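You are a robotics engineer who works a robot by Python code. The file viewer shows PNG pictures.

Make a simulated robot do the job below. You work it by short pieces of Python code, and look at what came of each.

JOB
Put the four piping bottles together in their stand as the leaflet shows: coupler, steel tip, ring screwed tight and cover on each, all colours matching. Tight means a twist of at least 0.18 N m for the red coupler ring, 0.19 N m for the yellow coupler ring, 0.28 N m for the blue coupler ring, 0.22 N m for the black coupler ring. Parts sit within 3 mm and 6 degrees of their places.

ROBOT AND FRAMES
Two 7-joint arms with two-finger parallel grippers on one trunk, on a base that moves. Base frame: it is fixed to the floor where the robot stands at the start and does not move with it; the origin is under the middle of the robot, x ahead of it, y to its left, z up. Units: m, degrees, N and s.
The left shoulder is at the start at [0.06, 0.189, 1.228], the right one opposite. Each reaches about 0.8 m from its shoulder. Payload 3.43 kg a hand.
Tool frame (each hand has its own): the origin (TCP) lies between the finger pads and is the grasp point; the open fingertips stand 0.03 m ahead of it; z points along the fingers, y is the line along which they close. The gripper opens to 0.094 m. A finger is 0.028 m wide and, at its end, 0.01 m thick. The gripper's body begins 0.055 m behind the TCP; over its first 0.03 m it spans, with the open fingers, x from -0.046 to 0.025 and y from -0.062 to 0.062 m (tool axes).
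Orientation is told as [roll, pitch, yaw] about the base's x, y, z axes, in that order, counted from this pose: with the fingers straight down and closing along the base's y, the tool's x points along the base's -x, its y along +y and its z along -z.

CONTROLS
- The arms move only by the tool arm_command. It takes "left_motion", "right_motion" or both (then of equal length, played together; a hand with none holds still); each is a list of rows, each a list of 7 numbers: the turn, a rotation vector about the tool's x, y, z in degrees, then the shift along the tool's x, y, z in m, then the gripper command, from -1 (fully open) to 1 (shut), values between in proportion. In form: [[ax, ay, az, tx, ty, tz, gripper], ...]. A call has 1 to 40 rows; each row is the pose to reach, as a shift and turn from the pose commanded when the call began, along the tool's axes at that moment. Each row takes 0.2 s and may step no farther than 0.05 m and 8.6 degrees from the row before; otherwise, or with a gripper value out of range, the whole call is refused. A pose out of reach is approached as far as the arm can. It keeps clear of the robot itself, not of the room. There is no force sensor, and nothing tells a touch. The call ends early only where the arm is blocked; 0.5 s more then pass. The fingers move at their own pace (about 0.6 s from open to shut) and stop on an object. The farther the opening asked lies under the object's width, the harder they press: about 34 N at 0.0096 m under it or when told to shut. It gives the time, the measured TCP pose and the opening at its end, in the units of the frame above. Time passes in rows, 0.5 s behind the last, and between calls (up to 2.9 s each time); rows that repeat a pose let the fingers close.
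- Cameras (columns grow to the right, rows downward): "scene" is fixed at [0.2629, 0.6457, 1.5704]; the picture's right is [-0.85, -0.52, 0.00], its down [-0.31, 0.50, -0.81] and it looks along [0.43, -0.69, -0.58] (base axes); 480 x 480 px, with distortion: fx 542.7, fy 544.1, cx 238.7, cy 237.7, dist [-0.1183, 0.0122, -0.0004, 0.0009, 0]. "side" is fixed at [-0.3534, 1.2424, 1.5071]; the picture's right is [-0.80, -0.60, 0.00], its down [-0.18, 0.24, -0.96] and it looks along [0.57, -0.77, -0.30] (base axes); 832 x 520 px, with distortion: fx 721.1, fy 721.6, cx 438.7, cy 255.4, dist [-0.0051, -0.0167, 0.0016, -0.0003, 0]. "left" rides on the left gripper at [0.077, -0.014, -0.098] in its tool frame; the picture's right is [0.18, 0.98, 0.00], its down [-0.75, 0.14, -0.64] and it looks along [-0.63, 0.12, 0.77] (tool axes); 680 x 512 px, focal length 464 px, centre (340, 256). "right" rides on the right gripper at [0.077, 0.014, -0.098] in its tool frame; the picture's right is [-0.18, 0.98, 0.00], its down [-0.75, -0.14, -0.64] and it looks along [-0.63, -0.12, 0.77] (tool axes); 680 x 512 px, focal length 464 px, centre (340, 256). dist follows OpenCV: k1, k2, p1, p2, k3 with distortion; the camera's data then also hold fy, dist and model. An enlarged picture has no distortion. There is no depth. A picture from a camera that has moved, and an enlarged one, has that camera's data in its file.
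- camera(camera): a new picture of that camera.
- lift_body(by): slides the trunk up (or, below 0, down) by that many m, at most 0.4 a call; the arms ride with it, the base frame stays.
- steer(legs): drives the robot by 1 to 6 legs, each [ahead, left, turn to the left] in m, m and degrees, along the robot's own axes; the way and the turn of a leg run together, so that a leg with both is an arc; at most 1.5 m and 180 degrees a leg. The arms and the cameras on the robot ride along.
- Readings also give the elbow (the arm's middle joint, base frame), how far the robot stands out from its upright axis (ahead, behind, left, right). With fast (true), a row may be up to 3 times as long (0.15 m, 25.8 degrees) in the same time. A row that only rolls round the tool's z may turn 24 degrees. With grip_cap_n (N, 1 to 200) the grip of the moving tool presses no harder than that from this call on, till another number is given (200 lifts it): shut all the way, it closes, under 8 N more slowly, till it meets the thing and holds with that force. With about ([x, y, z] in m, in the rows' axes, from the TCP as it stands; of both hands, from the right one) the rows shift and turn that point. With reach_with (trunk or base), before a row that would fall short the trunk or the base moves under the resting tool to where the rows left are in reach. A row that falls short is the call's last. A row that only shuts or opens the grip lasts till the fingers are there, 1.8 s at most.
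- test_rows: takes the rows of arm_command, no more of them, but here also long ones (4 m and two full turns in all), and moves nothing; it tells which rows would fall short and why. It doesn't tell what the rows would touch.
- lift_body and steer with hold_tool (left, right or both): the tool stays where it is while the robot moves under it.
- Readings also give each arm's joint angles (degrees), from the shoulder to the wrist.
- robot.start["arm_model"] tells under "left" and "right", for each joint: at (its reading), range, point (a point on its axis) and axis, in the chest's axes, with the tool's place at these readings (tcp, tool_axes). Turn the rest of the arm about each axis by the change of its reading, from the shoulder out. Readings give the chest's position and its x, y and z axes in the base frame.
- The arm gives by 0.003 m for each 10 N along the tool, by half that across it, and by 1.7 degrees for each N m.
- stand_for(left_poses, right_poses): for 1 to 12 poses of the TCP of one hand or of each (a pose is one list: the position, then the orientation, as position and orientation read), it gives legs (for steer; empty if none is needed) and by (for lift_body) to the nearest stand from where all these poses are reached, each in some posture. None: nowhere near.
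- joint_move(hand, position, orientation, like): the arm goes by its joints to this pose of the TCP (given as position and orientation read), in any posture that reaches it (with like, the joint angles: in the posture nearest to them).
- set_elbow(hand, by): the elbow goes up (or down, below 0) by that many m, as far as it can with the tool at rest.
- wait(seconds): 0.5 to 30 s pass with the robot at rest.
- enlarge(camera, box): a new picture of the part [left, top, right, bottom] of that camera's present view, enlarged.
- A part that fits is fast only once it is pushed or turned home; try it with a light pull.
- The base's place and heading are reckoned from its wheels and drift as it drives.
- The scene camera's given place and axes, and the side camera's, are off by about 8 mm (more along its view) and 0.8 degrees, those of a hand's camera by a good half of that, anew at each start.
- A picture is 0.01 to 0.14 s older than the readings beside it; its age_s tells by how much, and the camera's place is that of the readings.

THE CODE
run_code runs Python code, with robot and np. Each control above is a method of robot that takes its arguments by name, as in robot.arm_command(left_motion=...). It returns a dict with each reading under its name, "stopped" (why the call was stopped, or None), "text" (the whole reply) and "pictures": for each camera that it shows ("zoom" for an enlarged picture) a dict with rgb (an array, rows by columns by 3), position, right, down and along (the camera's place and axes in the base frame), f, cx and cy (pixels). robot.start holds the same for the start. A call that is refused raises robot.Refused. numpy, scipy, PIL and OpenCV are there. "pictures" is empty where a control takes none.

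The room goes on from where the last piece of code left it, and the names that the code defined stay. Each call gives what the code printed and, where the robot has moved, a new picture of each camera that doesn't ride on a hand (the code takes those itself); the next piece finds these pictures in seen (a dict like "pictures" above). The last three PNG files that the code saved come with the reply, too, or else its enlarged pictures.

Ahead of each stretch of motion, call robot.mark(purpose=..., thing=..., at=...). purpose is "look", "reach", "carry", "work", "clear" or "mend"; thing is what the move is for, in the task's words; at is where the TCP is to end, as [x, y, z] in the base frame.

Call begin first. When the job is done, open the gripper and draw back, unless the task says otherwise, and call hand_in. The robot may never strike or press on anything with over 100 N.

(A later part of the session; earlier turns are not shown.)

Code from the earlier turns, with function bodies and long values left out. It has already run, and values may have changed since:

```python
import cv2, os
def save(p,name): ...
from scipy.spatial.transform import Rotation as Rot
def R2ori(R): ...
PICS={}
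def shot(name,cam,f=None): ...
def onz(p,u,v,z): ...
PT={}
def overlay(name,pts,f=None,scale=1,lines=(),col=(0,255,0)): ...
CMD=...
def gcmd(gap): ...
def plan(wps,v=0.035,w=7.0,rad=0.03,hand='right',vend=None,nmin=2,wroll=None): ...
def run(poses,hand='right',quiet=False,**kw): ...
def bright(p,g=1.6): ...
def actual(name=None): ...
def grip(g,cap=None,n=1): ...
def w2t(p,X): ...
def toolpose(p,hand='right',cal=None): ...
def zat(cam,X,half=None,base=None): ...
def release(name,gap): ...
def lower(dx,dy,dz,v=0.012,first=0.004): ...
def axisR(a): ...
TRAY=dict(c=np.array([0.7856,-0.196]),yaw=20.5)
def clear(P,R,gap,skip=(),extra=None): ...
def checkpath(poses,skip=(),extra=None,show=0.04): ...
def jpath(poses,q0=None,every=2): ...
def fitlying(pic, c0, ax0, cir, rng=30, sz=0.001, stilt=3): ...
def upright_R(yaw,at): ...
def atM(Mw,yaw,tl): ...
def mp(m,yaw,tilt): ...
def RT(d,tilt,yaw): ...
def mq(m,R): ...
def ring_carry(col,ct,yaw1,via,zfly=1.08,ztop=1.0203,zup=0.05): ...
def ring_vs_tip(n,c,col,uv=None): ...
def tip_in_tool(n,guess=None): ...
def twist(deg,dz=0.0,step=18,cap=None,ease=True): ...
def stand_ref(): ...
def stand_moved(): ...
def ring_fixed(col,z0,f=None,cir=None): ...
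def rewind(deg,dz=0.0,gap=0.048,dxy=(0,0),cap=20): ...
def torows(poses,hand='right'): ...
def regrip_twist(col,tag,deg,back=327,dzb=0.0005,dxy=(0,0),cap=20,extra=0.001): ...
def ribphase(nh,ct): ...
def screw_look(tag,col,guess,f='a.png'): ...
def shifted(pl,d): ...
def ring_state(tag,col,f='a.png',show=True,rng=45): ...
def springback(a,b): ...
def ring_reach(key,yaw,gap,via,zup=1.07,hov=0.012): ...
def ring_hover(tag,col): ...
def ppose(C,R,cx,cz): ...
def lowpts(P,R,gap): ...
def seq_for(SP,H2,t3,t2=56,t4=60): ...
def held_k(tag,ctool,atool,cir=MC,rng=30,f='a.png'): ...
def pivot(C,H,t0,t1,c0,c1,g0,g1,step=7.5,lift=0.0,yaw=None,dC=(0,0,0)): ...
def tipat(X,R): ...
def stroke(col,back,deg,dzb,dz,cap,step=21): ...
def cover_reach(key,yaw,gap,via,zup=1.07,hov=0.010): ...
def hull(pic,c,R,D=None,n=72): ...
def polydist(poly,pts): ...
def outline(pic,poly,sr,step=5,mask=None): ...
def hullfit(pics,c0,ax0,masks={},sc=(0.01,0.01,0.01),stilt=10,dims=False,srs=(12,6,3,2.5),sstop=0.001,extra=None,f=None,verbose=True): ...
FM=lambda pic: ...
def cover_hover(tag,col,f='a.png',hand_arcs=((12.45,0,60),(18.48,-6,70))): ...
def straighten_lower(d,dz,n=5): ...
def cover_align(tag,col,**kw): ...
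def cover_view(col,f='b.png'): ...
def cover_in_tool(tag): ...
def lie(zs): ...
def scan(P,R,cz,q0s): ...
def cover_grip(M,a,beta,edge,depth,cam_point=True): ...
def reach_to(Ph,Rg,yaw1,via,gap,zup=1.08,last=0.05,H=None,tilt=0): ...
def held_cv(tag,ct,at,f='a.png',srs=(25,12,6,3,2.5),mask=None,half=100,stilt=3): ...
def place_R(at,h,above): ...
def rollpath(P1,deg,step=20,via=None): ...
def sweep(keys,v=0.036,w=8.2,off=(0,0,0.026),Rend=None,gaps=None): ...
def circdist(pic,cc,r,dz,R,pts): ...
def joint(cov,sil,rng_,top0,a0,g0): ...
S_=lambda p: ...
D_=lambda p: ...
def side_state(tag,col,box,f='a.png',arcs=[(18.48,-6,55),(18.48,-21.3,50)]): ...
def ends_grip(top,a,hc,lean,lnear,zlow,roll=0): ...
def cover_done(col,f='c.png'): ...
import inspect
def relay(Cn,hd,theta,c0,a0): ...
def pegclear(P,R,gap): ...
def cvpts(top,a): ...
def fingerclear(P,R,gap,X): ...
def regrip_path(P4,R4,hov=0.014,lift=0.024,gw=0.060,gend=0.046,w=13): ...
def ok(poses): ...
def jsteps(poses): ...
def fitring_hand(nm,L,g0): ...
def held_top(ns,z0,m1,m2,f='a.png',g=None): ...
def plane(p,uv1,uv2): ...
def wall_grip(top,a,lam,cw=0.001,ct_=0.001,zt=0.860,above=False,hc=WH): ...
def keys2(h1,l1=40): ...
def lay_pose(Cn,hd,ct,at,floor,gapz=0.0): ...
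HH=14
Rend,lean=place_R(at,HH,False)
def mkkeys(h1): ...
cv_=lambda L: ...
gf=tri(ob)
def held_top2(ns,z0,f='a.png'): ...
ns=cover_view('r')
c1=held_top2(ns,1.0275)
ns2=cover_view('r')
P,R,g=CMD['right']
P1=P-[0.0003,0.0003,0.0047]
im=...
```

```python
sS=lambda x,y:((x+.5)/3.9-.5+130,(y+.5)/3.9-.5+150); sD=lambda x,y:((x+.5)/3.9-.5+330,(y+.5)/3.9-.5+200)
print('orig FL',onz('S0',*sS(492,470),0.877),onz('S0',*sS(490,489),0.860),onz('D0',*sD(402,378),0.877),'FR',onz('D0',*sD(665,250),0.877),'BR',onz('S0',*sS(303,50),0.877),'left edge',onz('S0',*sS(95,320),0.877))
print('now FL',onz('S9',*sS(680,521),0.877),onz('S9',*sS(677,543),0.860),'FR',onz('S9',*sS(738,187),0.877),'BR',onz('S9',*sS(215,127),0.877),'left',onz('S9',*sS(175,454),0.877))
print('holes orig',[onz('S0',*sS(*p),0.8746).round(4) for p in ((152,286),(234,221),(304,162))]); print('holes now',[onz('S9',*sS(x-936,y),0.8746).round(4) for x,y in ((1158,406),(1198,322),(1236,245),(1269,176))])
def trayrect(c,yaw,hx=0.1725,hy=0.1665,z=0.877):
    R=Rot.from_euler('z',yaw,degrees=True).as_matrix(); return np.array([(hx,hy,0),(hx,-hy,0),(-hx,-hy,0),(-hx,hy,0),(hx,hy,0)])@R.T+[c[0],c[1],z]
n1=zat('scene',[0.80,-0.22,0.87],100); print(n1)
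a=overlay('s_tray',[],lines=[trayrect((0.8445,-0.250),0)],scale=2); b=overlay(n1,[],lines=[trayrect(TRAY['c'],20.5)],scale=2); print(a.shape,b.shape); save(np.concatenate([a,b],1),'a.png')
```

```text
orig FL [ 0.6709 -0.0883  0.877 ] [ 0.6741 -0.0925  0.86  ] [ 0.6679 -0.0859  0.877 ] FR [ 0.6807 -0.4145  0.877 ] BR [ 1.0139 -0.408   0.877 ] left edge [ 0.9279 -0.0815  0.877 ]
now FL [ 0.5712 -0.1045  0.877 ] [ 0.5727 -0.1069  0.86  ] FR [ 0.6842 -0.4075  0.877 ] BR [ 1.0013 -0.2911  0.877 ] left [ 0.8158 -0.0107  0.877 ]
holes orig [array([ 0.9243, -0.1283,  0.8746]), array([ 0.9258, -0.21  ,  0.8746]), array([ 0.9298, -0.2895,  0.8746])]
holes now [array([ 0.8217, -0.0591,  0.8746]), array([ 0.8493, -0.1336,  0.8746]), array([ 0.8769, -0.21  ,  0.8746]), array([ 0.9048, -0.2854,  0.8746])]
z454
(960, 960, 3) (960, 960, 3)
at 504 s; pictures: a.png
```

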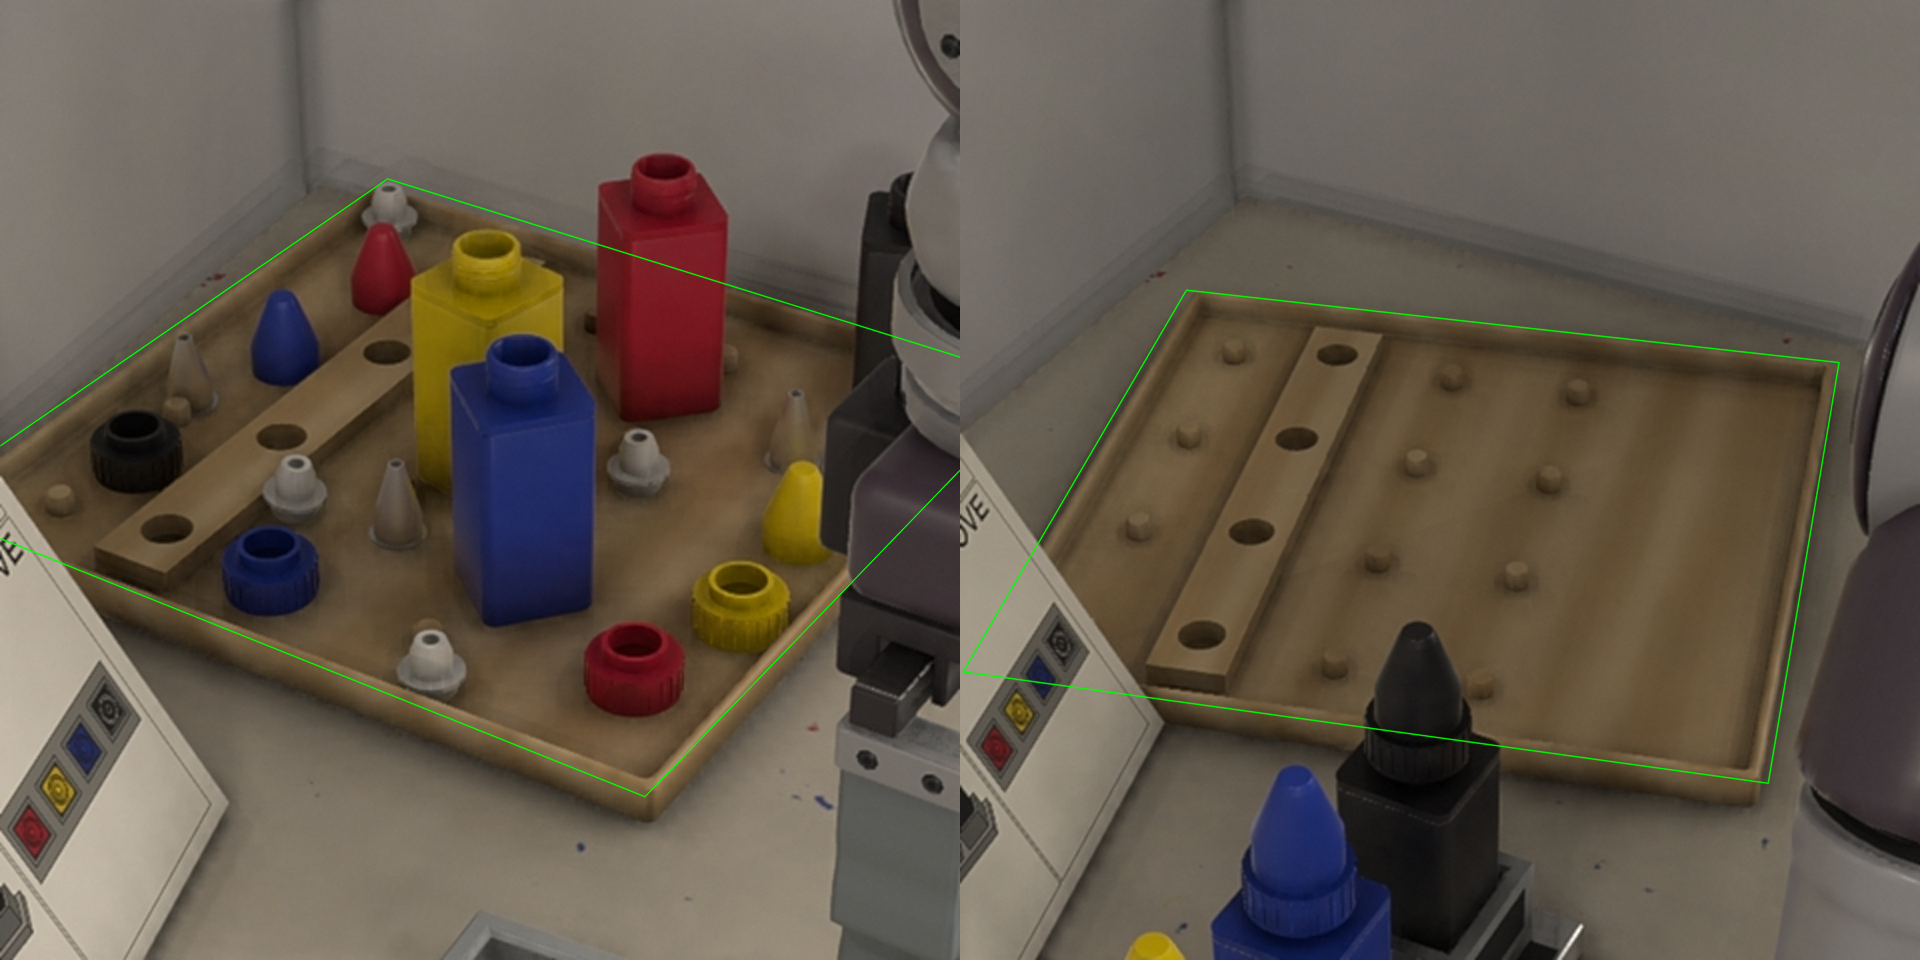

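```python
h2=lambda x,y:((x+.5)/2-.5,(y+.5)/2-.5)
O=np.array([onz('s_tray',*h2(*p),z)[:2] for p,z in (((167,528),.8746),((282,437),.8746),((386,352),.8746),((177,406),.8734),((652,820),.860))])
Nw=np.array([onz('z454',*h2(*p),z)[:2] for p,z in (((241,634),.8746),((290,531),.8746),((336,438),.8746),((179,520),.8734),((794,804),.860))])
a,b=Nw-Nw.mean(0),O-O.mean(0); th=np.arctan2((a[:,0]*b[:,1]-a[:,1]*b[:,0]).sum(),(a*b).sum()); R2=np.array([[np.cos(th),-np.sin(th)],[np.sin(th),np.cos(th)]]); t=O.mean(0)-R2@Nw.mean(0)
piv=np.linalg.solve(np.eye(2)-R2,t); print(np.degrees(th),piv,((Nw@R2.T+t-O)*1000).round(1))
cor={k:onz('z454',*h2(*p),0.877) for k,p in (('FL',(799,780)),('FR',(872,366)),('BR',(230,292)))}; print(cor)
ex=cor['BR']-cor['FR']; ey=cor['FL']-cor['FR']; print(np.linalg.norm(ex),np.linalg.norm(ey),np.degrees(np.arctan2(ex[1],ex[0])),np.degrees(np.arctan2(ey[1],ey[0])))
Cn=(cor['FL']+cor['BR'])[:2]/2; print('centre now',Cn,'orig',R2@Cn+t)
cor['BL']=cor['FL']+ex
print({k:(R2@v[:2]+t).round(4) for k,v in cor.items()})
n2=zat('scene',(cor['FL']+cor['FR'])/2,40); save(bright(PICS[n2],1.4),'a.png'); print(n2)
n3=zat('scene',[0.80,-0.02,0.87],40); save(bright(PICS[n3],1.4),'b.png'); print(n3)
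```

```text
-18.61205136341226 [ 0.6607 -0.4034] [[-0.1  0.4]
 [ 0.7  0.1]
 [-0.5 -0.1]
 [ 0.5 -0.5]
 [-0.7  0.1]]
{'FL': array([ 0.5695, -0.1001,  0.877 ]), 'FR': array([ 0.6835, -0.4071,  0.877 ]), 'BR': array([ 1.0022, -0.2908,  0.877 ])}
0.33924069649016253 0.327520187420211 20.05434282063336 110.368711093736
centre now [ 0.7858 -0.1954] orig [ 0.8457 -0.2462]
{'FL': array([ 0.6711, -0.0868]), 'FR': array([ 0.6811, -0.4142]), 'BR': array([ 1.0202, -0.4057]), 'BL': array([ 1.0102, -0.0783])}
z455
z456
at 504 s; pictures: a.png, b.png
```

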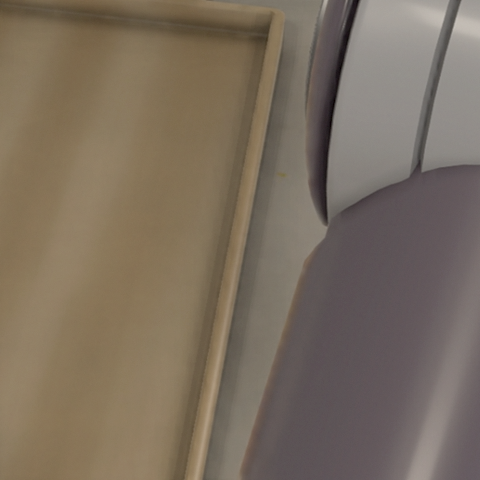

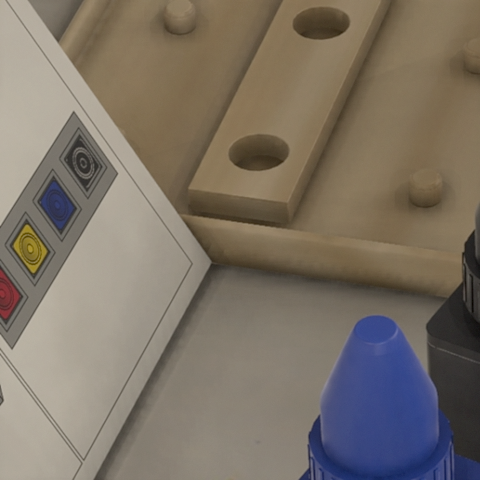

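```python
ux=ex/np.linalg.norm(ex); uy=np.array([-ux[1],ux[0],0]); TY=20.15
G0=cor['FL']+ux*0.125-uy*0.0040; G0[2]=0.8690   # the middle of the fingertips' edge
Rg=RT(TY,-4,TY); Pg=G0-Rg[:,2]*0.0315; mg=Pg+Rg[:,2]*0.026; print(Pg,mg,pegclear(Pg,Rg,0.024)); lowpts(Pg,Rg,0.024)
P,R,g=CMD['right']; m0=P+R[:,2]*0.026; l0=lean
def keys3(h1):
    return [[0,0,0,HH,l0,HH],[m0[0]-0.002,m0[1],1.050,HH,l0,HH],[0.622,0.225,1.076,13,90,13],[0.68,0.09,1.075,12,78,13],[0.735,-0.015,1.04,14,46,16],[0.715,-0.052,0.965,h1,13,19],[mg[0]+0.001,mg[1],0.905,TY,-3,TY],[mg[0],mg[1],mg[2],TY,-4,TY]]
gp=[None,None,0.04,0.03,0.024,0.024,0.024,0.024]
for h1 in (8,12,15,18,21,24,28):
    poses=sweep(keys3(h1),Rend=Rg,gaps=gp); print(h1,len(poses),ok(poses)[:70],jsteps(poses)[-9:])
checkpath(poses)
```

```text
[ 0.6903 -0.0602  0.9004] [ 0.6886 -0.0608  0.8745] 12.8
  finger low [ 0.6973 -0.0449  0.868 ] body low [ 0.7439 -0.0618  0.9521] [-0.046 -0.02  -0.055] {'table': 8, 'k': 50, 'trayparts': 50}
8 22 right hand would fall short: row 20 (row 20: the arm can't take that p [(15, -35), (15, -25), (18, -17), (23, -10), (27, -4), (-4, 4), (-1, 8), (-2, 7), (-2, 6)]
12 22 ok [(15, -35), (13, -25), (13, -16), (15, -9), (20, -3), (-1, 4), (-1, 8), (-2, 7), (-2, 6)]
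15 22 ok [(15, -35), (11, -25), (9, -16), (9, -8), (12, -2), (0, 4), (-1, 9), (-2, 7), (-2, 6)]
18 22 ok [(15, -35), (10, -25), (5, -16), (1, -7), (-6, -2), (1, 5), (-1, 9), (-1, 7), (-2, 7)]
21 22 right hand would fall short: row 20 (row 20: the arm can't take that p [(14, -35), (7, -25), (0, -16), (-7, -8), (-15, -3), (2, 4), (-1, 8), (-2, 7), (-2, 6)]
24 22 right hand would fall short: row 20 (row 20: the arm can't take that p [(14, -35), (5, -25), (-4, -16), (-14, -9), (-22, -4), (5, 3), (-1, 8), (-2, 6), (-2, 5)]
28 22 right hand would fall short: row 20, 21, 22 (row 20: the arm can't tak [(13, -35), (3, -25), (-9, -17), (-21, -10), (-29, -5), (7, 4), (-1, 8), (-2, 7), (-2, 6)]
clear mm {'table': (8, 21), 'r': (2, 0), 'y': (24, 2), 'b': (30, 5), 'k': (37, 8)} rows 22
at 504 s; pictures: scene, side
```

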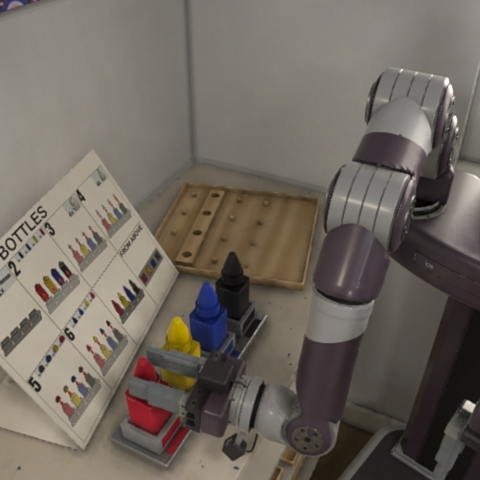

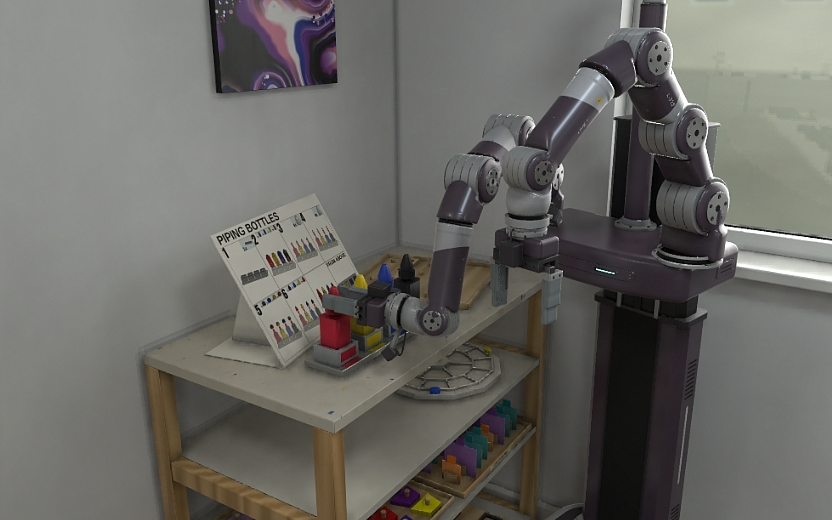

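```python
Rg=RT(TY,-6,TY); G0[2]=0.8695; Pg=G0-Rg[:,2]*0.0315; mg=Pg+Rg[:,2]*0.026
def keys3(h1):
    return [[0,0,0,HH,l0,HH],[m0[0]-0.002,m0[1],1.050,HH,l0,HH],[0.622,0.225,1.076,13,90,13],[0.68,0.09,1.075,12,78,13],[0.735,-0.015,1.04,14,46,16],[0.715,-0.052,0.965,h1,13,19],[mg[0]+0.002,mg[1],0.908,TY,-4,TY],[mg[0],mg[1],mg[2]+0.012,TY,-6,TY]]
res={h1:ok(sweep(keys3(h1),Rend=Rg,gaps=gp))[:30] for h1 in (10,12,14,16,18,20)}; print(res)
poses=sweep(keys3(15),Rend=Rg,gaps=gp); print(jsteps(poses)[-8:])
Xs=cvpts(np.array([0.608,0.3095,1.0275]),np.array([0,0,1.])); pp=[CMD['right']]+poses[:6]; fc=[fingerclear((a[0]+b[0])/2,b[1],0.044,Xs) for a,b in zip(pp,pp[1:])]; print(fc)
assert ok(poses)=='ok' and min(fc)>4 and res[14]=='ok' and res[16]=='ok'
robot.mark(purpose='mend',thing='tray',at=[float(x) for x in Pg])
run(poses)
cover_done('r','c.png')
actual('v92'); n=zat('right',G0+[0,0,0.006],150,'v92'); print(n); save(bright(PICS[n],1.3),'a.png')
```

```text
{10: 'right hand would fall short: r', 12: 'ok', 14: 'ok', 16: 'ok', 18: 'ok', 20: 'ok'}
[(13, -30), (10, -20), (9, -11), (10, -4), (-1, 3), (0, 10), (-1, 12), (-1, 12)]
[np.float64(6.0), np.float64(10.8), np.float64(14.3), np.float64(28.3), np.float64(49.1), np.float64(79.4)]
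t 509.5 cmd [ 0.6914 -0.0598  0.9128] [ 0.   6.  20.2] err mm [-2.5  1.9  0.9] deg [-0.16  0.15  0.36] gap 0.0239 q [63.1, 43.3, 14.1, 121.1, -3.5, 7.6, 0.4] cz 1.2147
top [0.6079 0.3094 1.0277] axis [ 0.005 -0.003  1.   ] mouth [0.6077 0.3095 0.9913] stop [-0. -0.  0.] {'z457': 0.4, 'z458': 0.7} 
z459
at 510 s; pictures: scene, side, c.png, a.png
```

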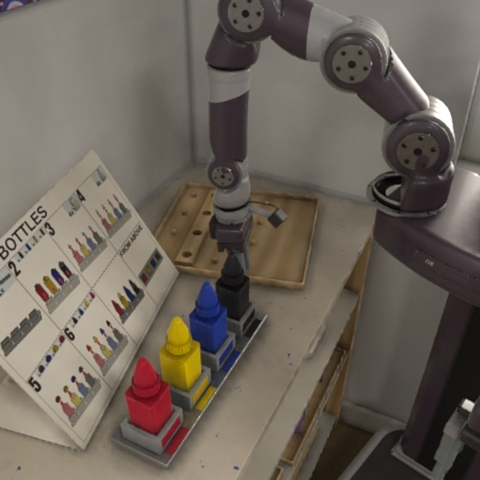

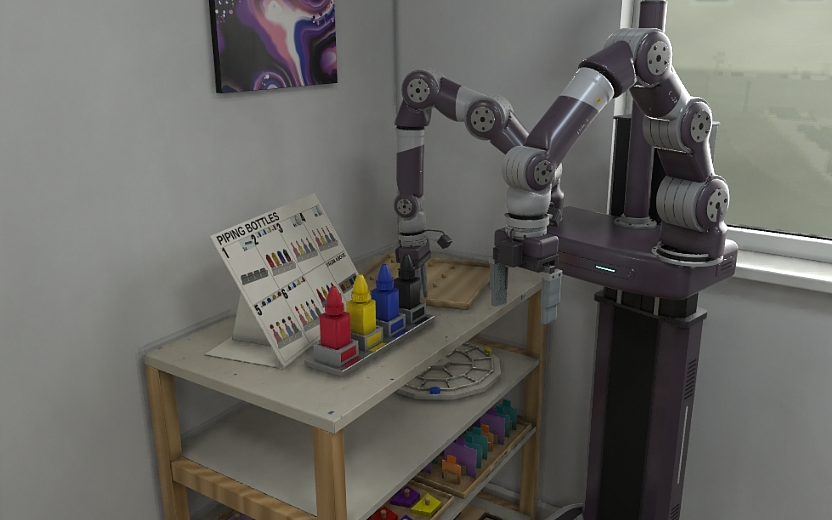

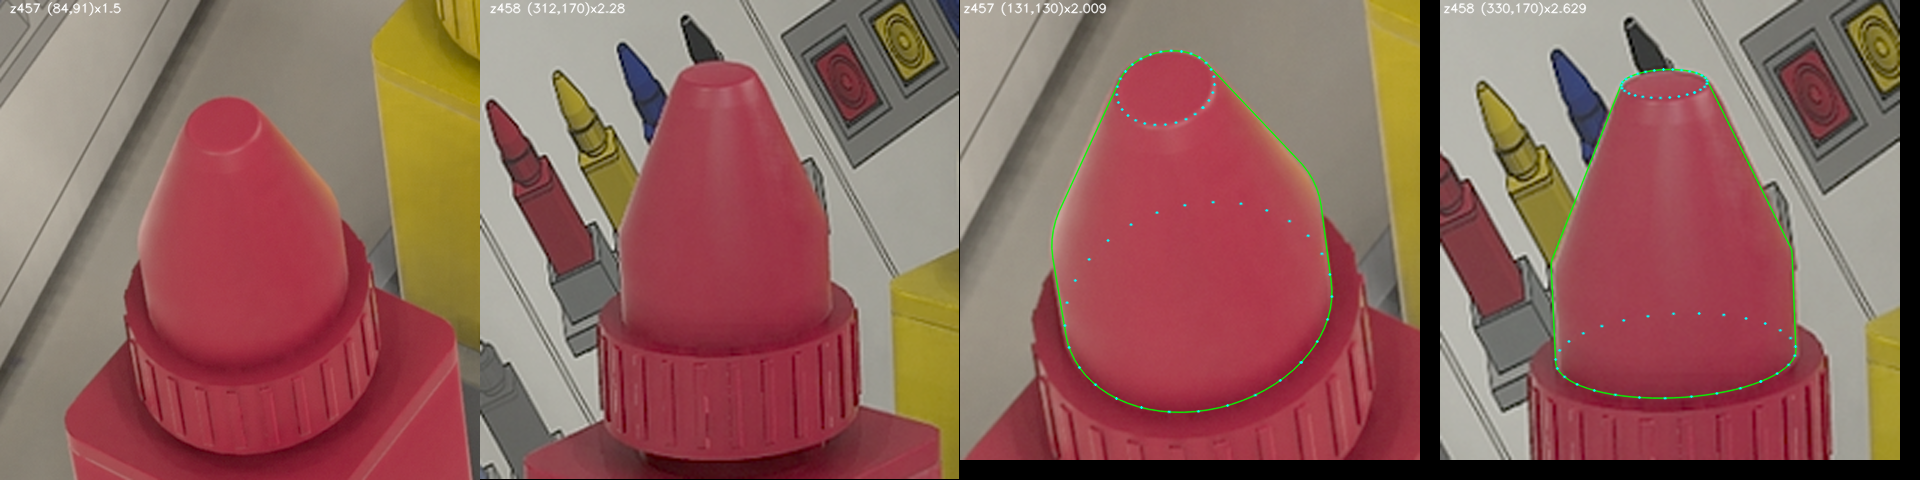

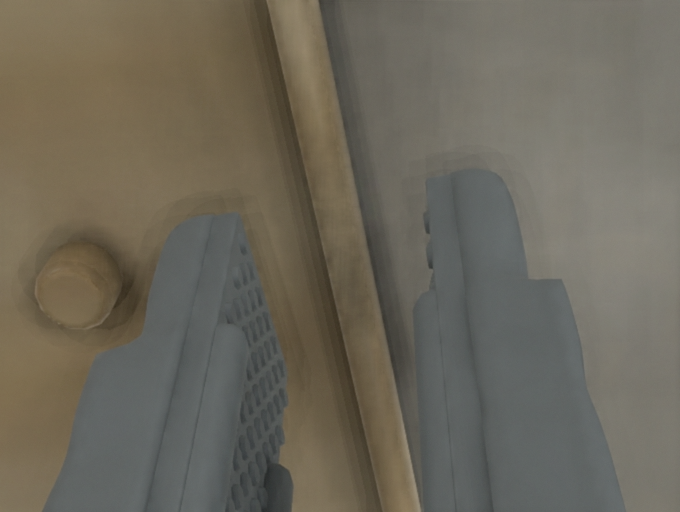

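```python
E=[onz('z459',*uv,0.876) for uv in ((266,0),(318,0),(383,511),(420,511))]; Et=np.array([w2t('z459',e) for e in E])*1000; print(Et.round(1)); Pa,Ra=toolpose('z459')
mid0,mid1=(E[0]+E[1])/2,(E[2]+E[3])/2; print('rim heading',np.degrees(np.arctan2(*(mid1-mid0)[[1,0]])),'hand',R2ori(Ra)); tipm=Pa+Ra[:,2]*0.0315
u_=(mid1-mid0)/np.linalg.norm(mid1-mid0); n_=np.array([-u_[1],u_[0],0]); dy=(mid0-tipm)@n_; print('rim is left of the fingertips by',dy*1000,'tip z',tipm[2],'peg',onz('z459',75,292,0.8734),pegclear(Pa+n_*dy-[0,0,0.012],Ra,0.024))
```

```text
[[ 36.4  -3.9  42.6]
 [ 35.2   2.7  42.5]
 [-47.3  -4.3  33.6]
 [-48.4   2.   33.5]]
rim heading 20.113252681717483 hand [-0.1039  6.1521 20.4823]
rim is left of the fingertips by -0.8800306028574452 tip z 0.8831519634930821 peg [ 0.7024 -0.1001  0.8734] 13.7
at 510 s; pictures: none, as the robot has not moved
```

```python
d=n_*(dy-0.0005); lower(d[0],d[1],0.0128,v=0.008)
r=grip(1.0,cap=30); assert 0.002<r['right_finger_gap']<0.009
P,R,g=CMD['right']; pv=np.array([0.6607,-0.4034,0]); N=10; tt=np.linspace(0,N,400); sp=np.minimum(1,np.minimum(tt/2.5,(N-tt)/2.5)); cs=np.r_[0,np.cumsum((sp[1:]+sp[:-1])/2)]; cs/=cs[-1]
poses=[]
for s in np.interp(np.arange(1,N+1),tt,cs):
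    D=Rot.from_euler('z',-18.6*s,degrees=True).as_matrix(); poses.append((pv+D@(P-pv)+[0,0,0.0004],D@R,g))
checkpath(poses); t=ok(poses); print(t,jsteps(poses)); assert t=='ok'
robot.mark(purpose='mend',thing='tray',at=[float(x) for x in poses[-1][0]])
run(poses)
n1=zat('scene',[0.80,-0.22,0.87],100); print(n1)
orig=np.array([np.r_[R2@cor[k][:2]+ (O.mean(0)-R2@Nw.mean(0)),0.877] for k in ('FL','FR','BR','BL','FL')])
save(overlay(n1,[np.r_[o,0.8746] for o in O[:3]],lines=[orig],scale=2),'a.png')
```

```text
t 510.8 cmd [ 0.6918 -0.0611  0.9   ] [ 0.   6.  20.2] err mm [-1.3 -0.2 -1.4] deg [-0.07  0.19  0.35] gap 0.0239 q [63.5, 45.7, 15.0, 119.3, -4.6, 6.2, 1.2] cz 1.2147
t 511.8 cmd [ 0.6918 -0.0611  0.9   ] [ 0.   6.  20.2] err mm [-1.   0.  -1.4] deg [-0.29  0.21  0.27] gap 0.0047 q [63.5, 45.7, 14.9, 119.2, -4.5, 6.3, 1.3] cz 1.2147
clear mm {'table': (8, 6)} rows 10
ok [(-3, 6), (-2, 8), (0, 10), (0, 13), (0, 15), (0, 17), (1, 20), (1, 22), (1, 23), (1, 24)]
t 514.2 cmd [ 0.7994 -0.0889  0.9004] [0.  6.  1.5] err mm [-1.2  2.4 -1.5] deg [-0.01  0.4   0.55] gap 0.0047 q [72.8, 54.8, 7.2, 99.9, 1.6, 24.3, 4.0] cz 1.2159
z460
at 514 s; pictures: scene, side, a.png
```

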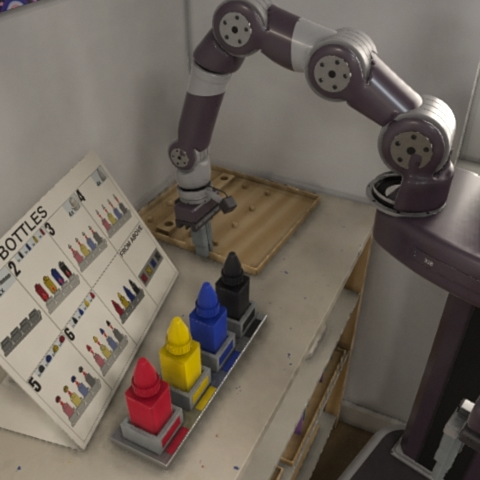

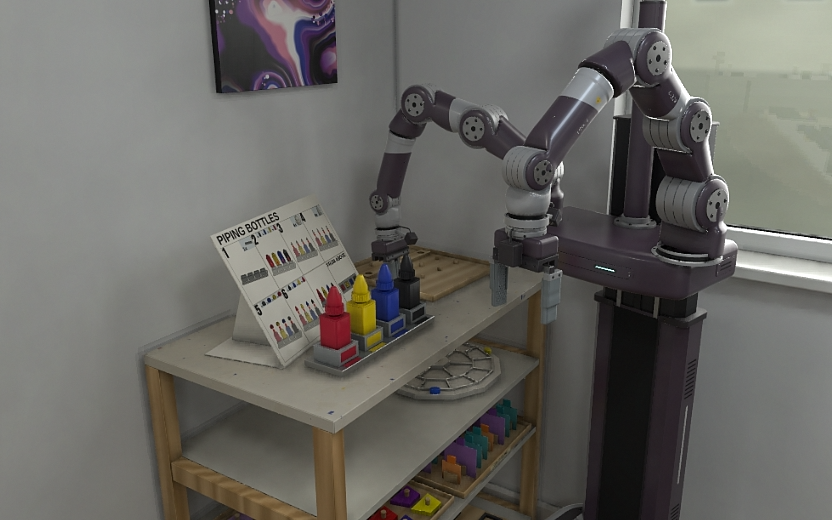

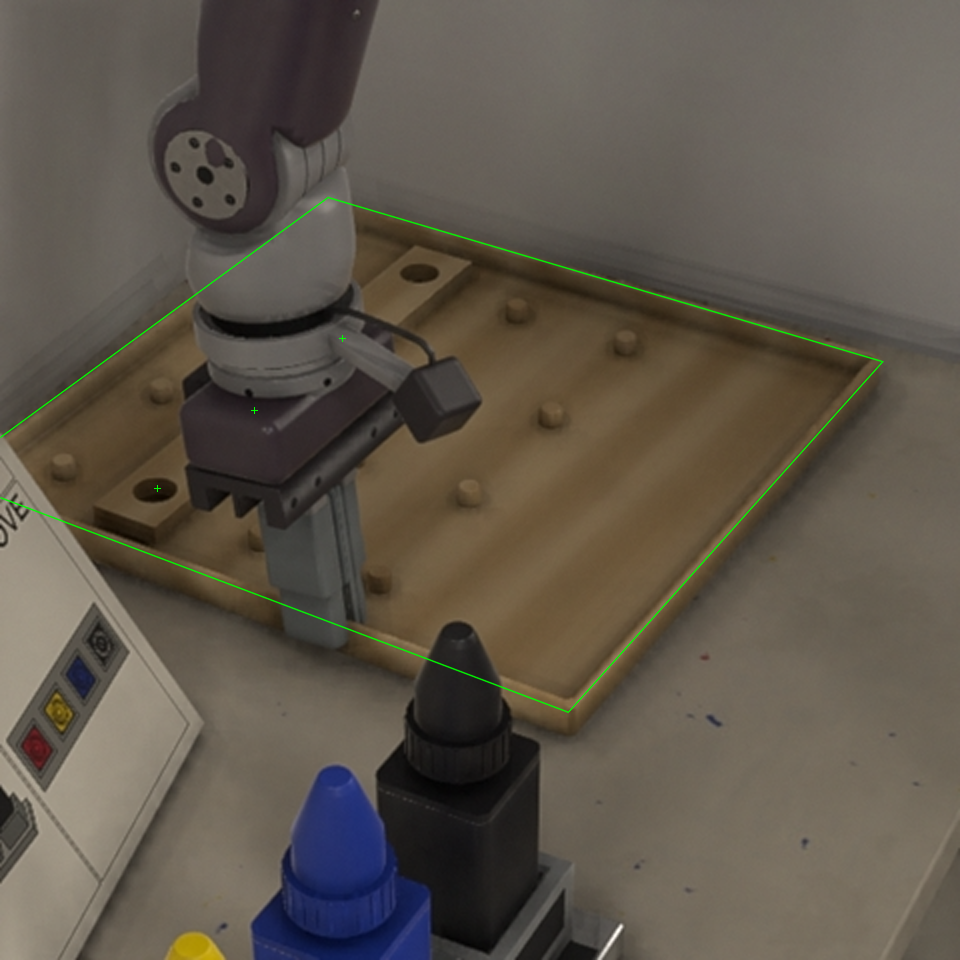

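```python
P,R,g=CMD['right']; Pe=np.array([0.76,-0.20,1.08]); Re=RT(-8,-10,-5)
robot.mark(purpose='clear',thing='tray',at=[float(x) for x in Pe])
grip(gcmd(0.022))
poses=plan([(P+[0,-0.002,0.05],R,gcmd(0.03)),(Pe,Re,-1.0)],v=0.035,rad=0.025); checkpath(poses); t=ok(poses); print(t,jsteps(poses)); assert t=='ok'
run(poses)
```

```text
t 514.9 cmd [ 0.7994 -0.0889  0.9004] [0.  6.  1.5] err mm [-2.2  2.   0.1] deg [-0.11  0.4   0.16] gap 0.0217 q [72.8, 54.7, 7.1, 99.9, 1.7, 24.4, 4.4] cz 1.216
clear mm {'table': (16, 0)} rows 9
ok [(1, 24), (1, 27), (1, 29), (0, 32), (0, 35), (0, 39), (0, 43), (0, 46), (0, 47)]
t 517.1 cmd [ 0.76 -0.2   1.08] [ 0.5 10.  -5. ] err mm [-0.4 -0.2 -0.3] deg [-0.22  0.03  0.19] gap 0.0918 q [90.1, 28.8, 1.3, 112.0, -0.6, 47.8, -4.3] cz 1.216
at 517 s; pictures: scene, side
```

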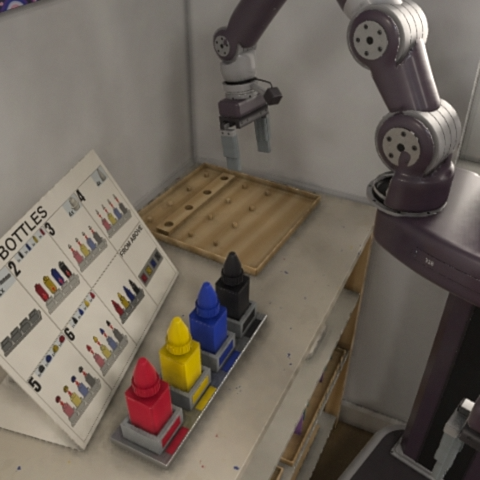

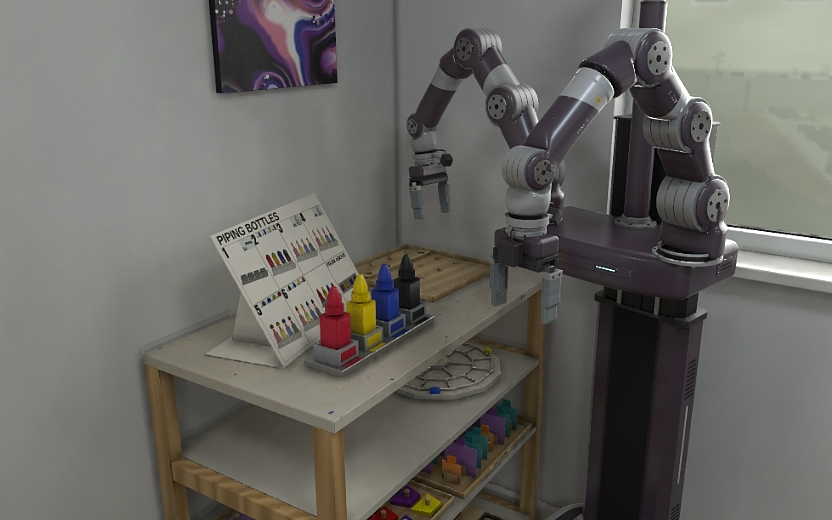

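```python
for col in 'rybk':
    c=cover_done(col,'tmp_%s.png'%col); print(col,'top - collar mm',((c-PT['g_'+col])*1000).round(1))
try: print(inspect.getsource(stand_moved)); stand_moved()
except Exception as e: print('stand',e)
n1=zat('scene',[0.80,-0.22,0.87],100); a=overlay(n1,[np.r_[o,0.8746] for o in O[:3]],lines=[orig],scale=1.5)
n2=zat('side',[0.62,0.18,0.95],95); n3=zat('scene',[0.62,0.18,0.94],125)
save(np.concatenate([a,cv2.resize(bright(PICS[n3],1.3),(720,720),interpolation=cv2.INTER_CUBIC)],1),'a.png'); save(cv2.resize(bright(PICS[n2],1.4),None,fx=1.6,fy=1.6,interpolation=cv2.INTER_CUBIC),'b.png')
n4=zat('side',[0.80,0.19,0.99],110); save(cv2.resize(bright(PICS[n4],1.3),None,fx=1.8,fy=1.8,interpolation=cv2.INTER_CUBIC),'c.png')
```

```text
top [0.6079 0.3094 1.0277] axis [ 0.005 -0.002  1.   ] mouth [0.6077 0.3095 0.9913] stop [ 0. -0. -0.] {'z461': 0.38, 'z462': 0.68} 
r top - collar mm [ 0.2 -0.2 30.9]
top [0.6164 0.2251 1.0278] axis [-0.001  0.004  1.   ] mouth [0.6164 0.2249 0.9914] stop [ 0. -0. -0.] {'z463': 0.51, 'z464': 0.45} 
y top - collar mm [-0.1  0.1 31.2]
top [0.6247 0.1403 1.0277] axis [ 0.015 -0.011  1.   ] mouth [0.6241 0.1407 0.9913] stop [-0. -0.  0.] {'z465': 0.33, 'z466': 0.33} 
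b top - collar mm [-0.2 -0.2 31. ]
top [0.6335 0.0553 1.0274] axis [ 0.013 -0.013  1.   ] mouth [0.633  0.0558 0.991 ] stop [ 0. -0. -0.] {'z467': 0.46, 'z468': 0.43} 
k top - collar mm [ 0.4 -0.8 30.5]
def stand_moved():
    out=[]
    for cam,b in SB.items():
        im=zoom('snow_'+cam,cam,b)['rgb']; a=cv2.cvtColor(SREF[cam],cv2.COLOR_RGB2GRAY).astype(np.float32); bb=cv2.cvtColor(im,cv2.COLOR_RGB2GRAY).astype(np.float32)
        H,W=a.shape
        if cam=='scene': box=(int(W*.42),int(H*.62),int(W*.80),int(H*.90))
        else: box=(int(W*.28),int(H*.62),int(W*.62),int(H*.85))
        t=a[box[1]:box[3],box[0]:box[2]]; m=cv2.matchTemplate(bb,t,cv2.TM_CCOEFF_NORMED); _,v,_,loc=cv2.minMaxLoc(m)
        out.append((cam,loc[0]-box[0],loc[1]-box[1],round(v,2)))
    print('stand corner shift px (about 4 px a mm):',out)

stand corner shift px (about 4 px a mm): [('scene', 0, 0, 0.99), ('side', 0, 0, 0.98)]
at 517 s; pictures: a.png, b.png, c.png
```

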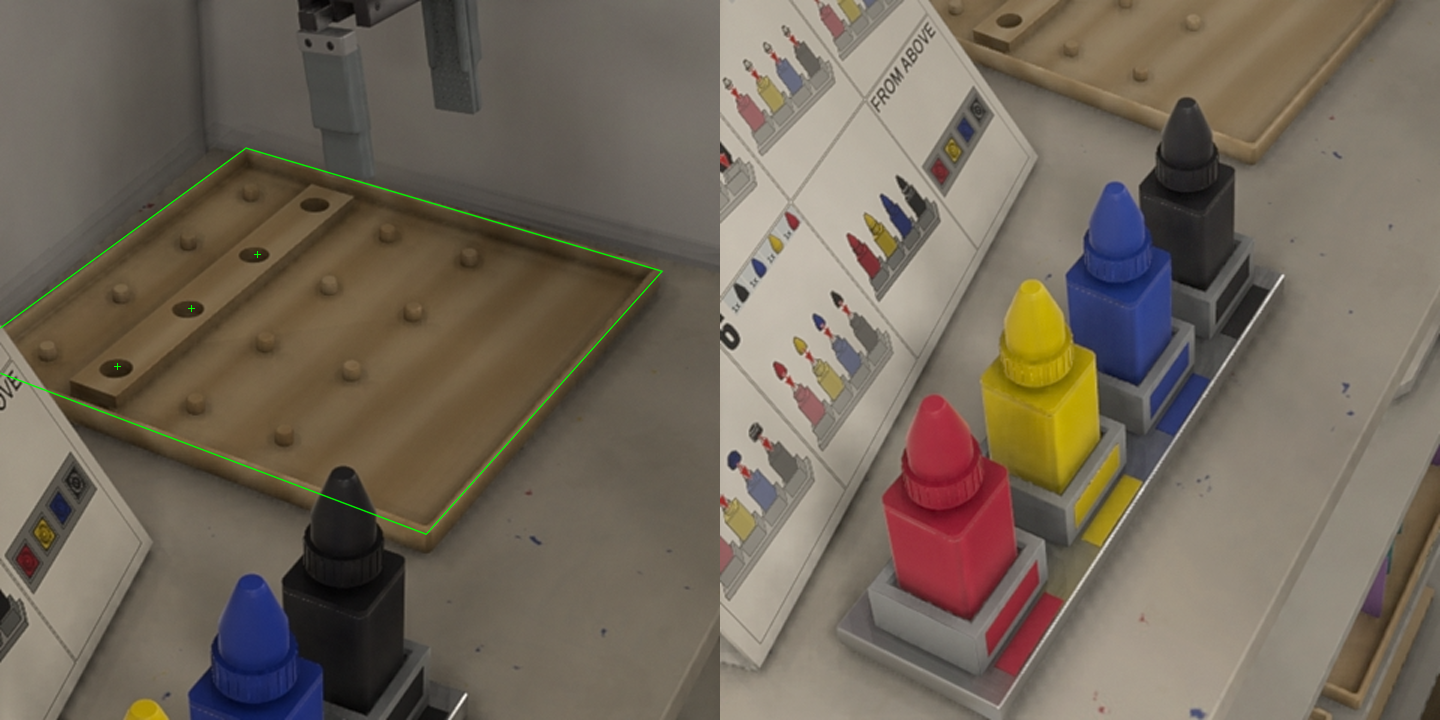

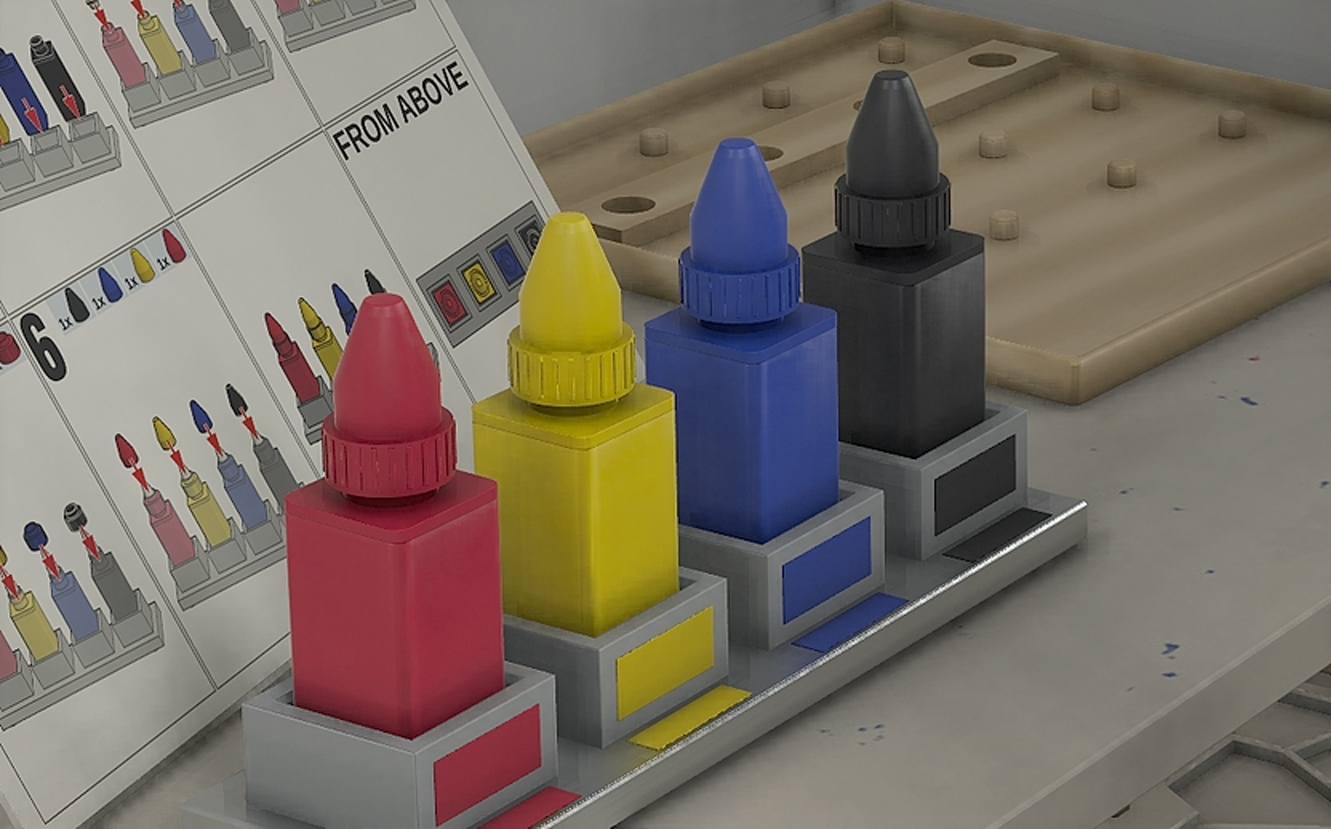

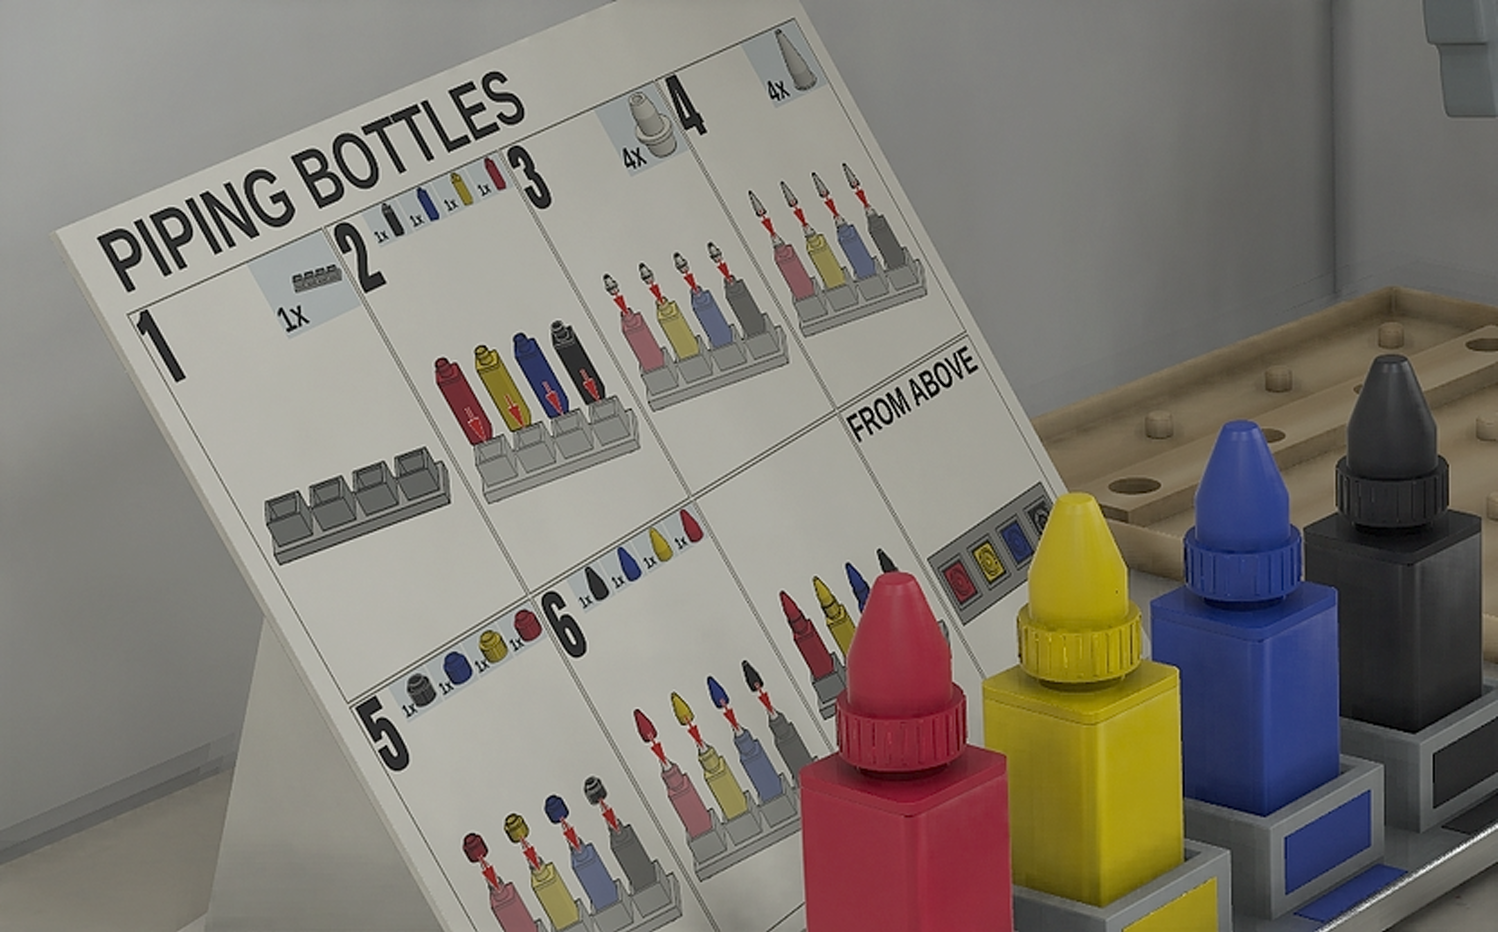

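Request:
hand_in()

```text
Handed in.
```

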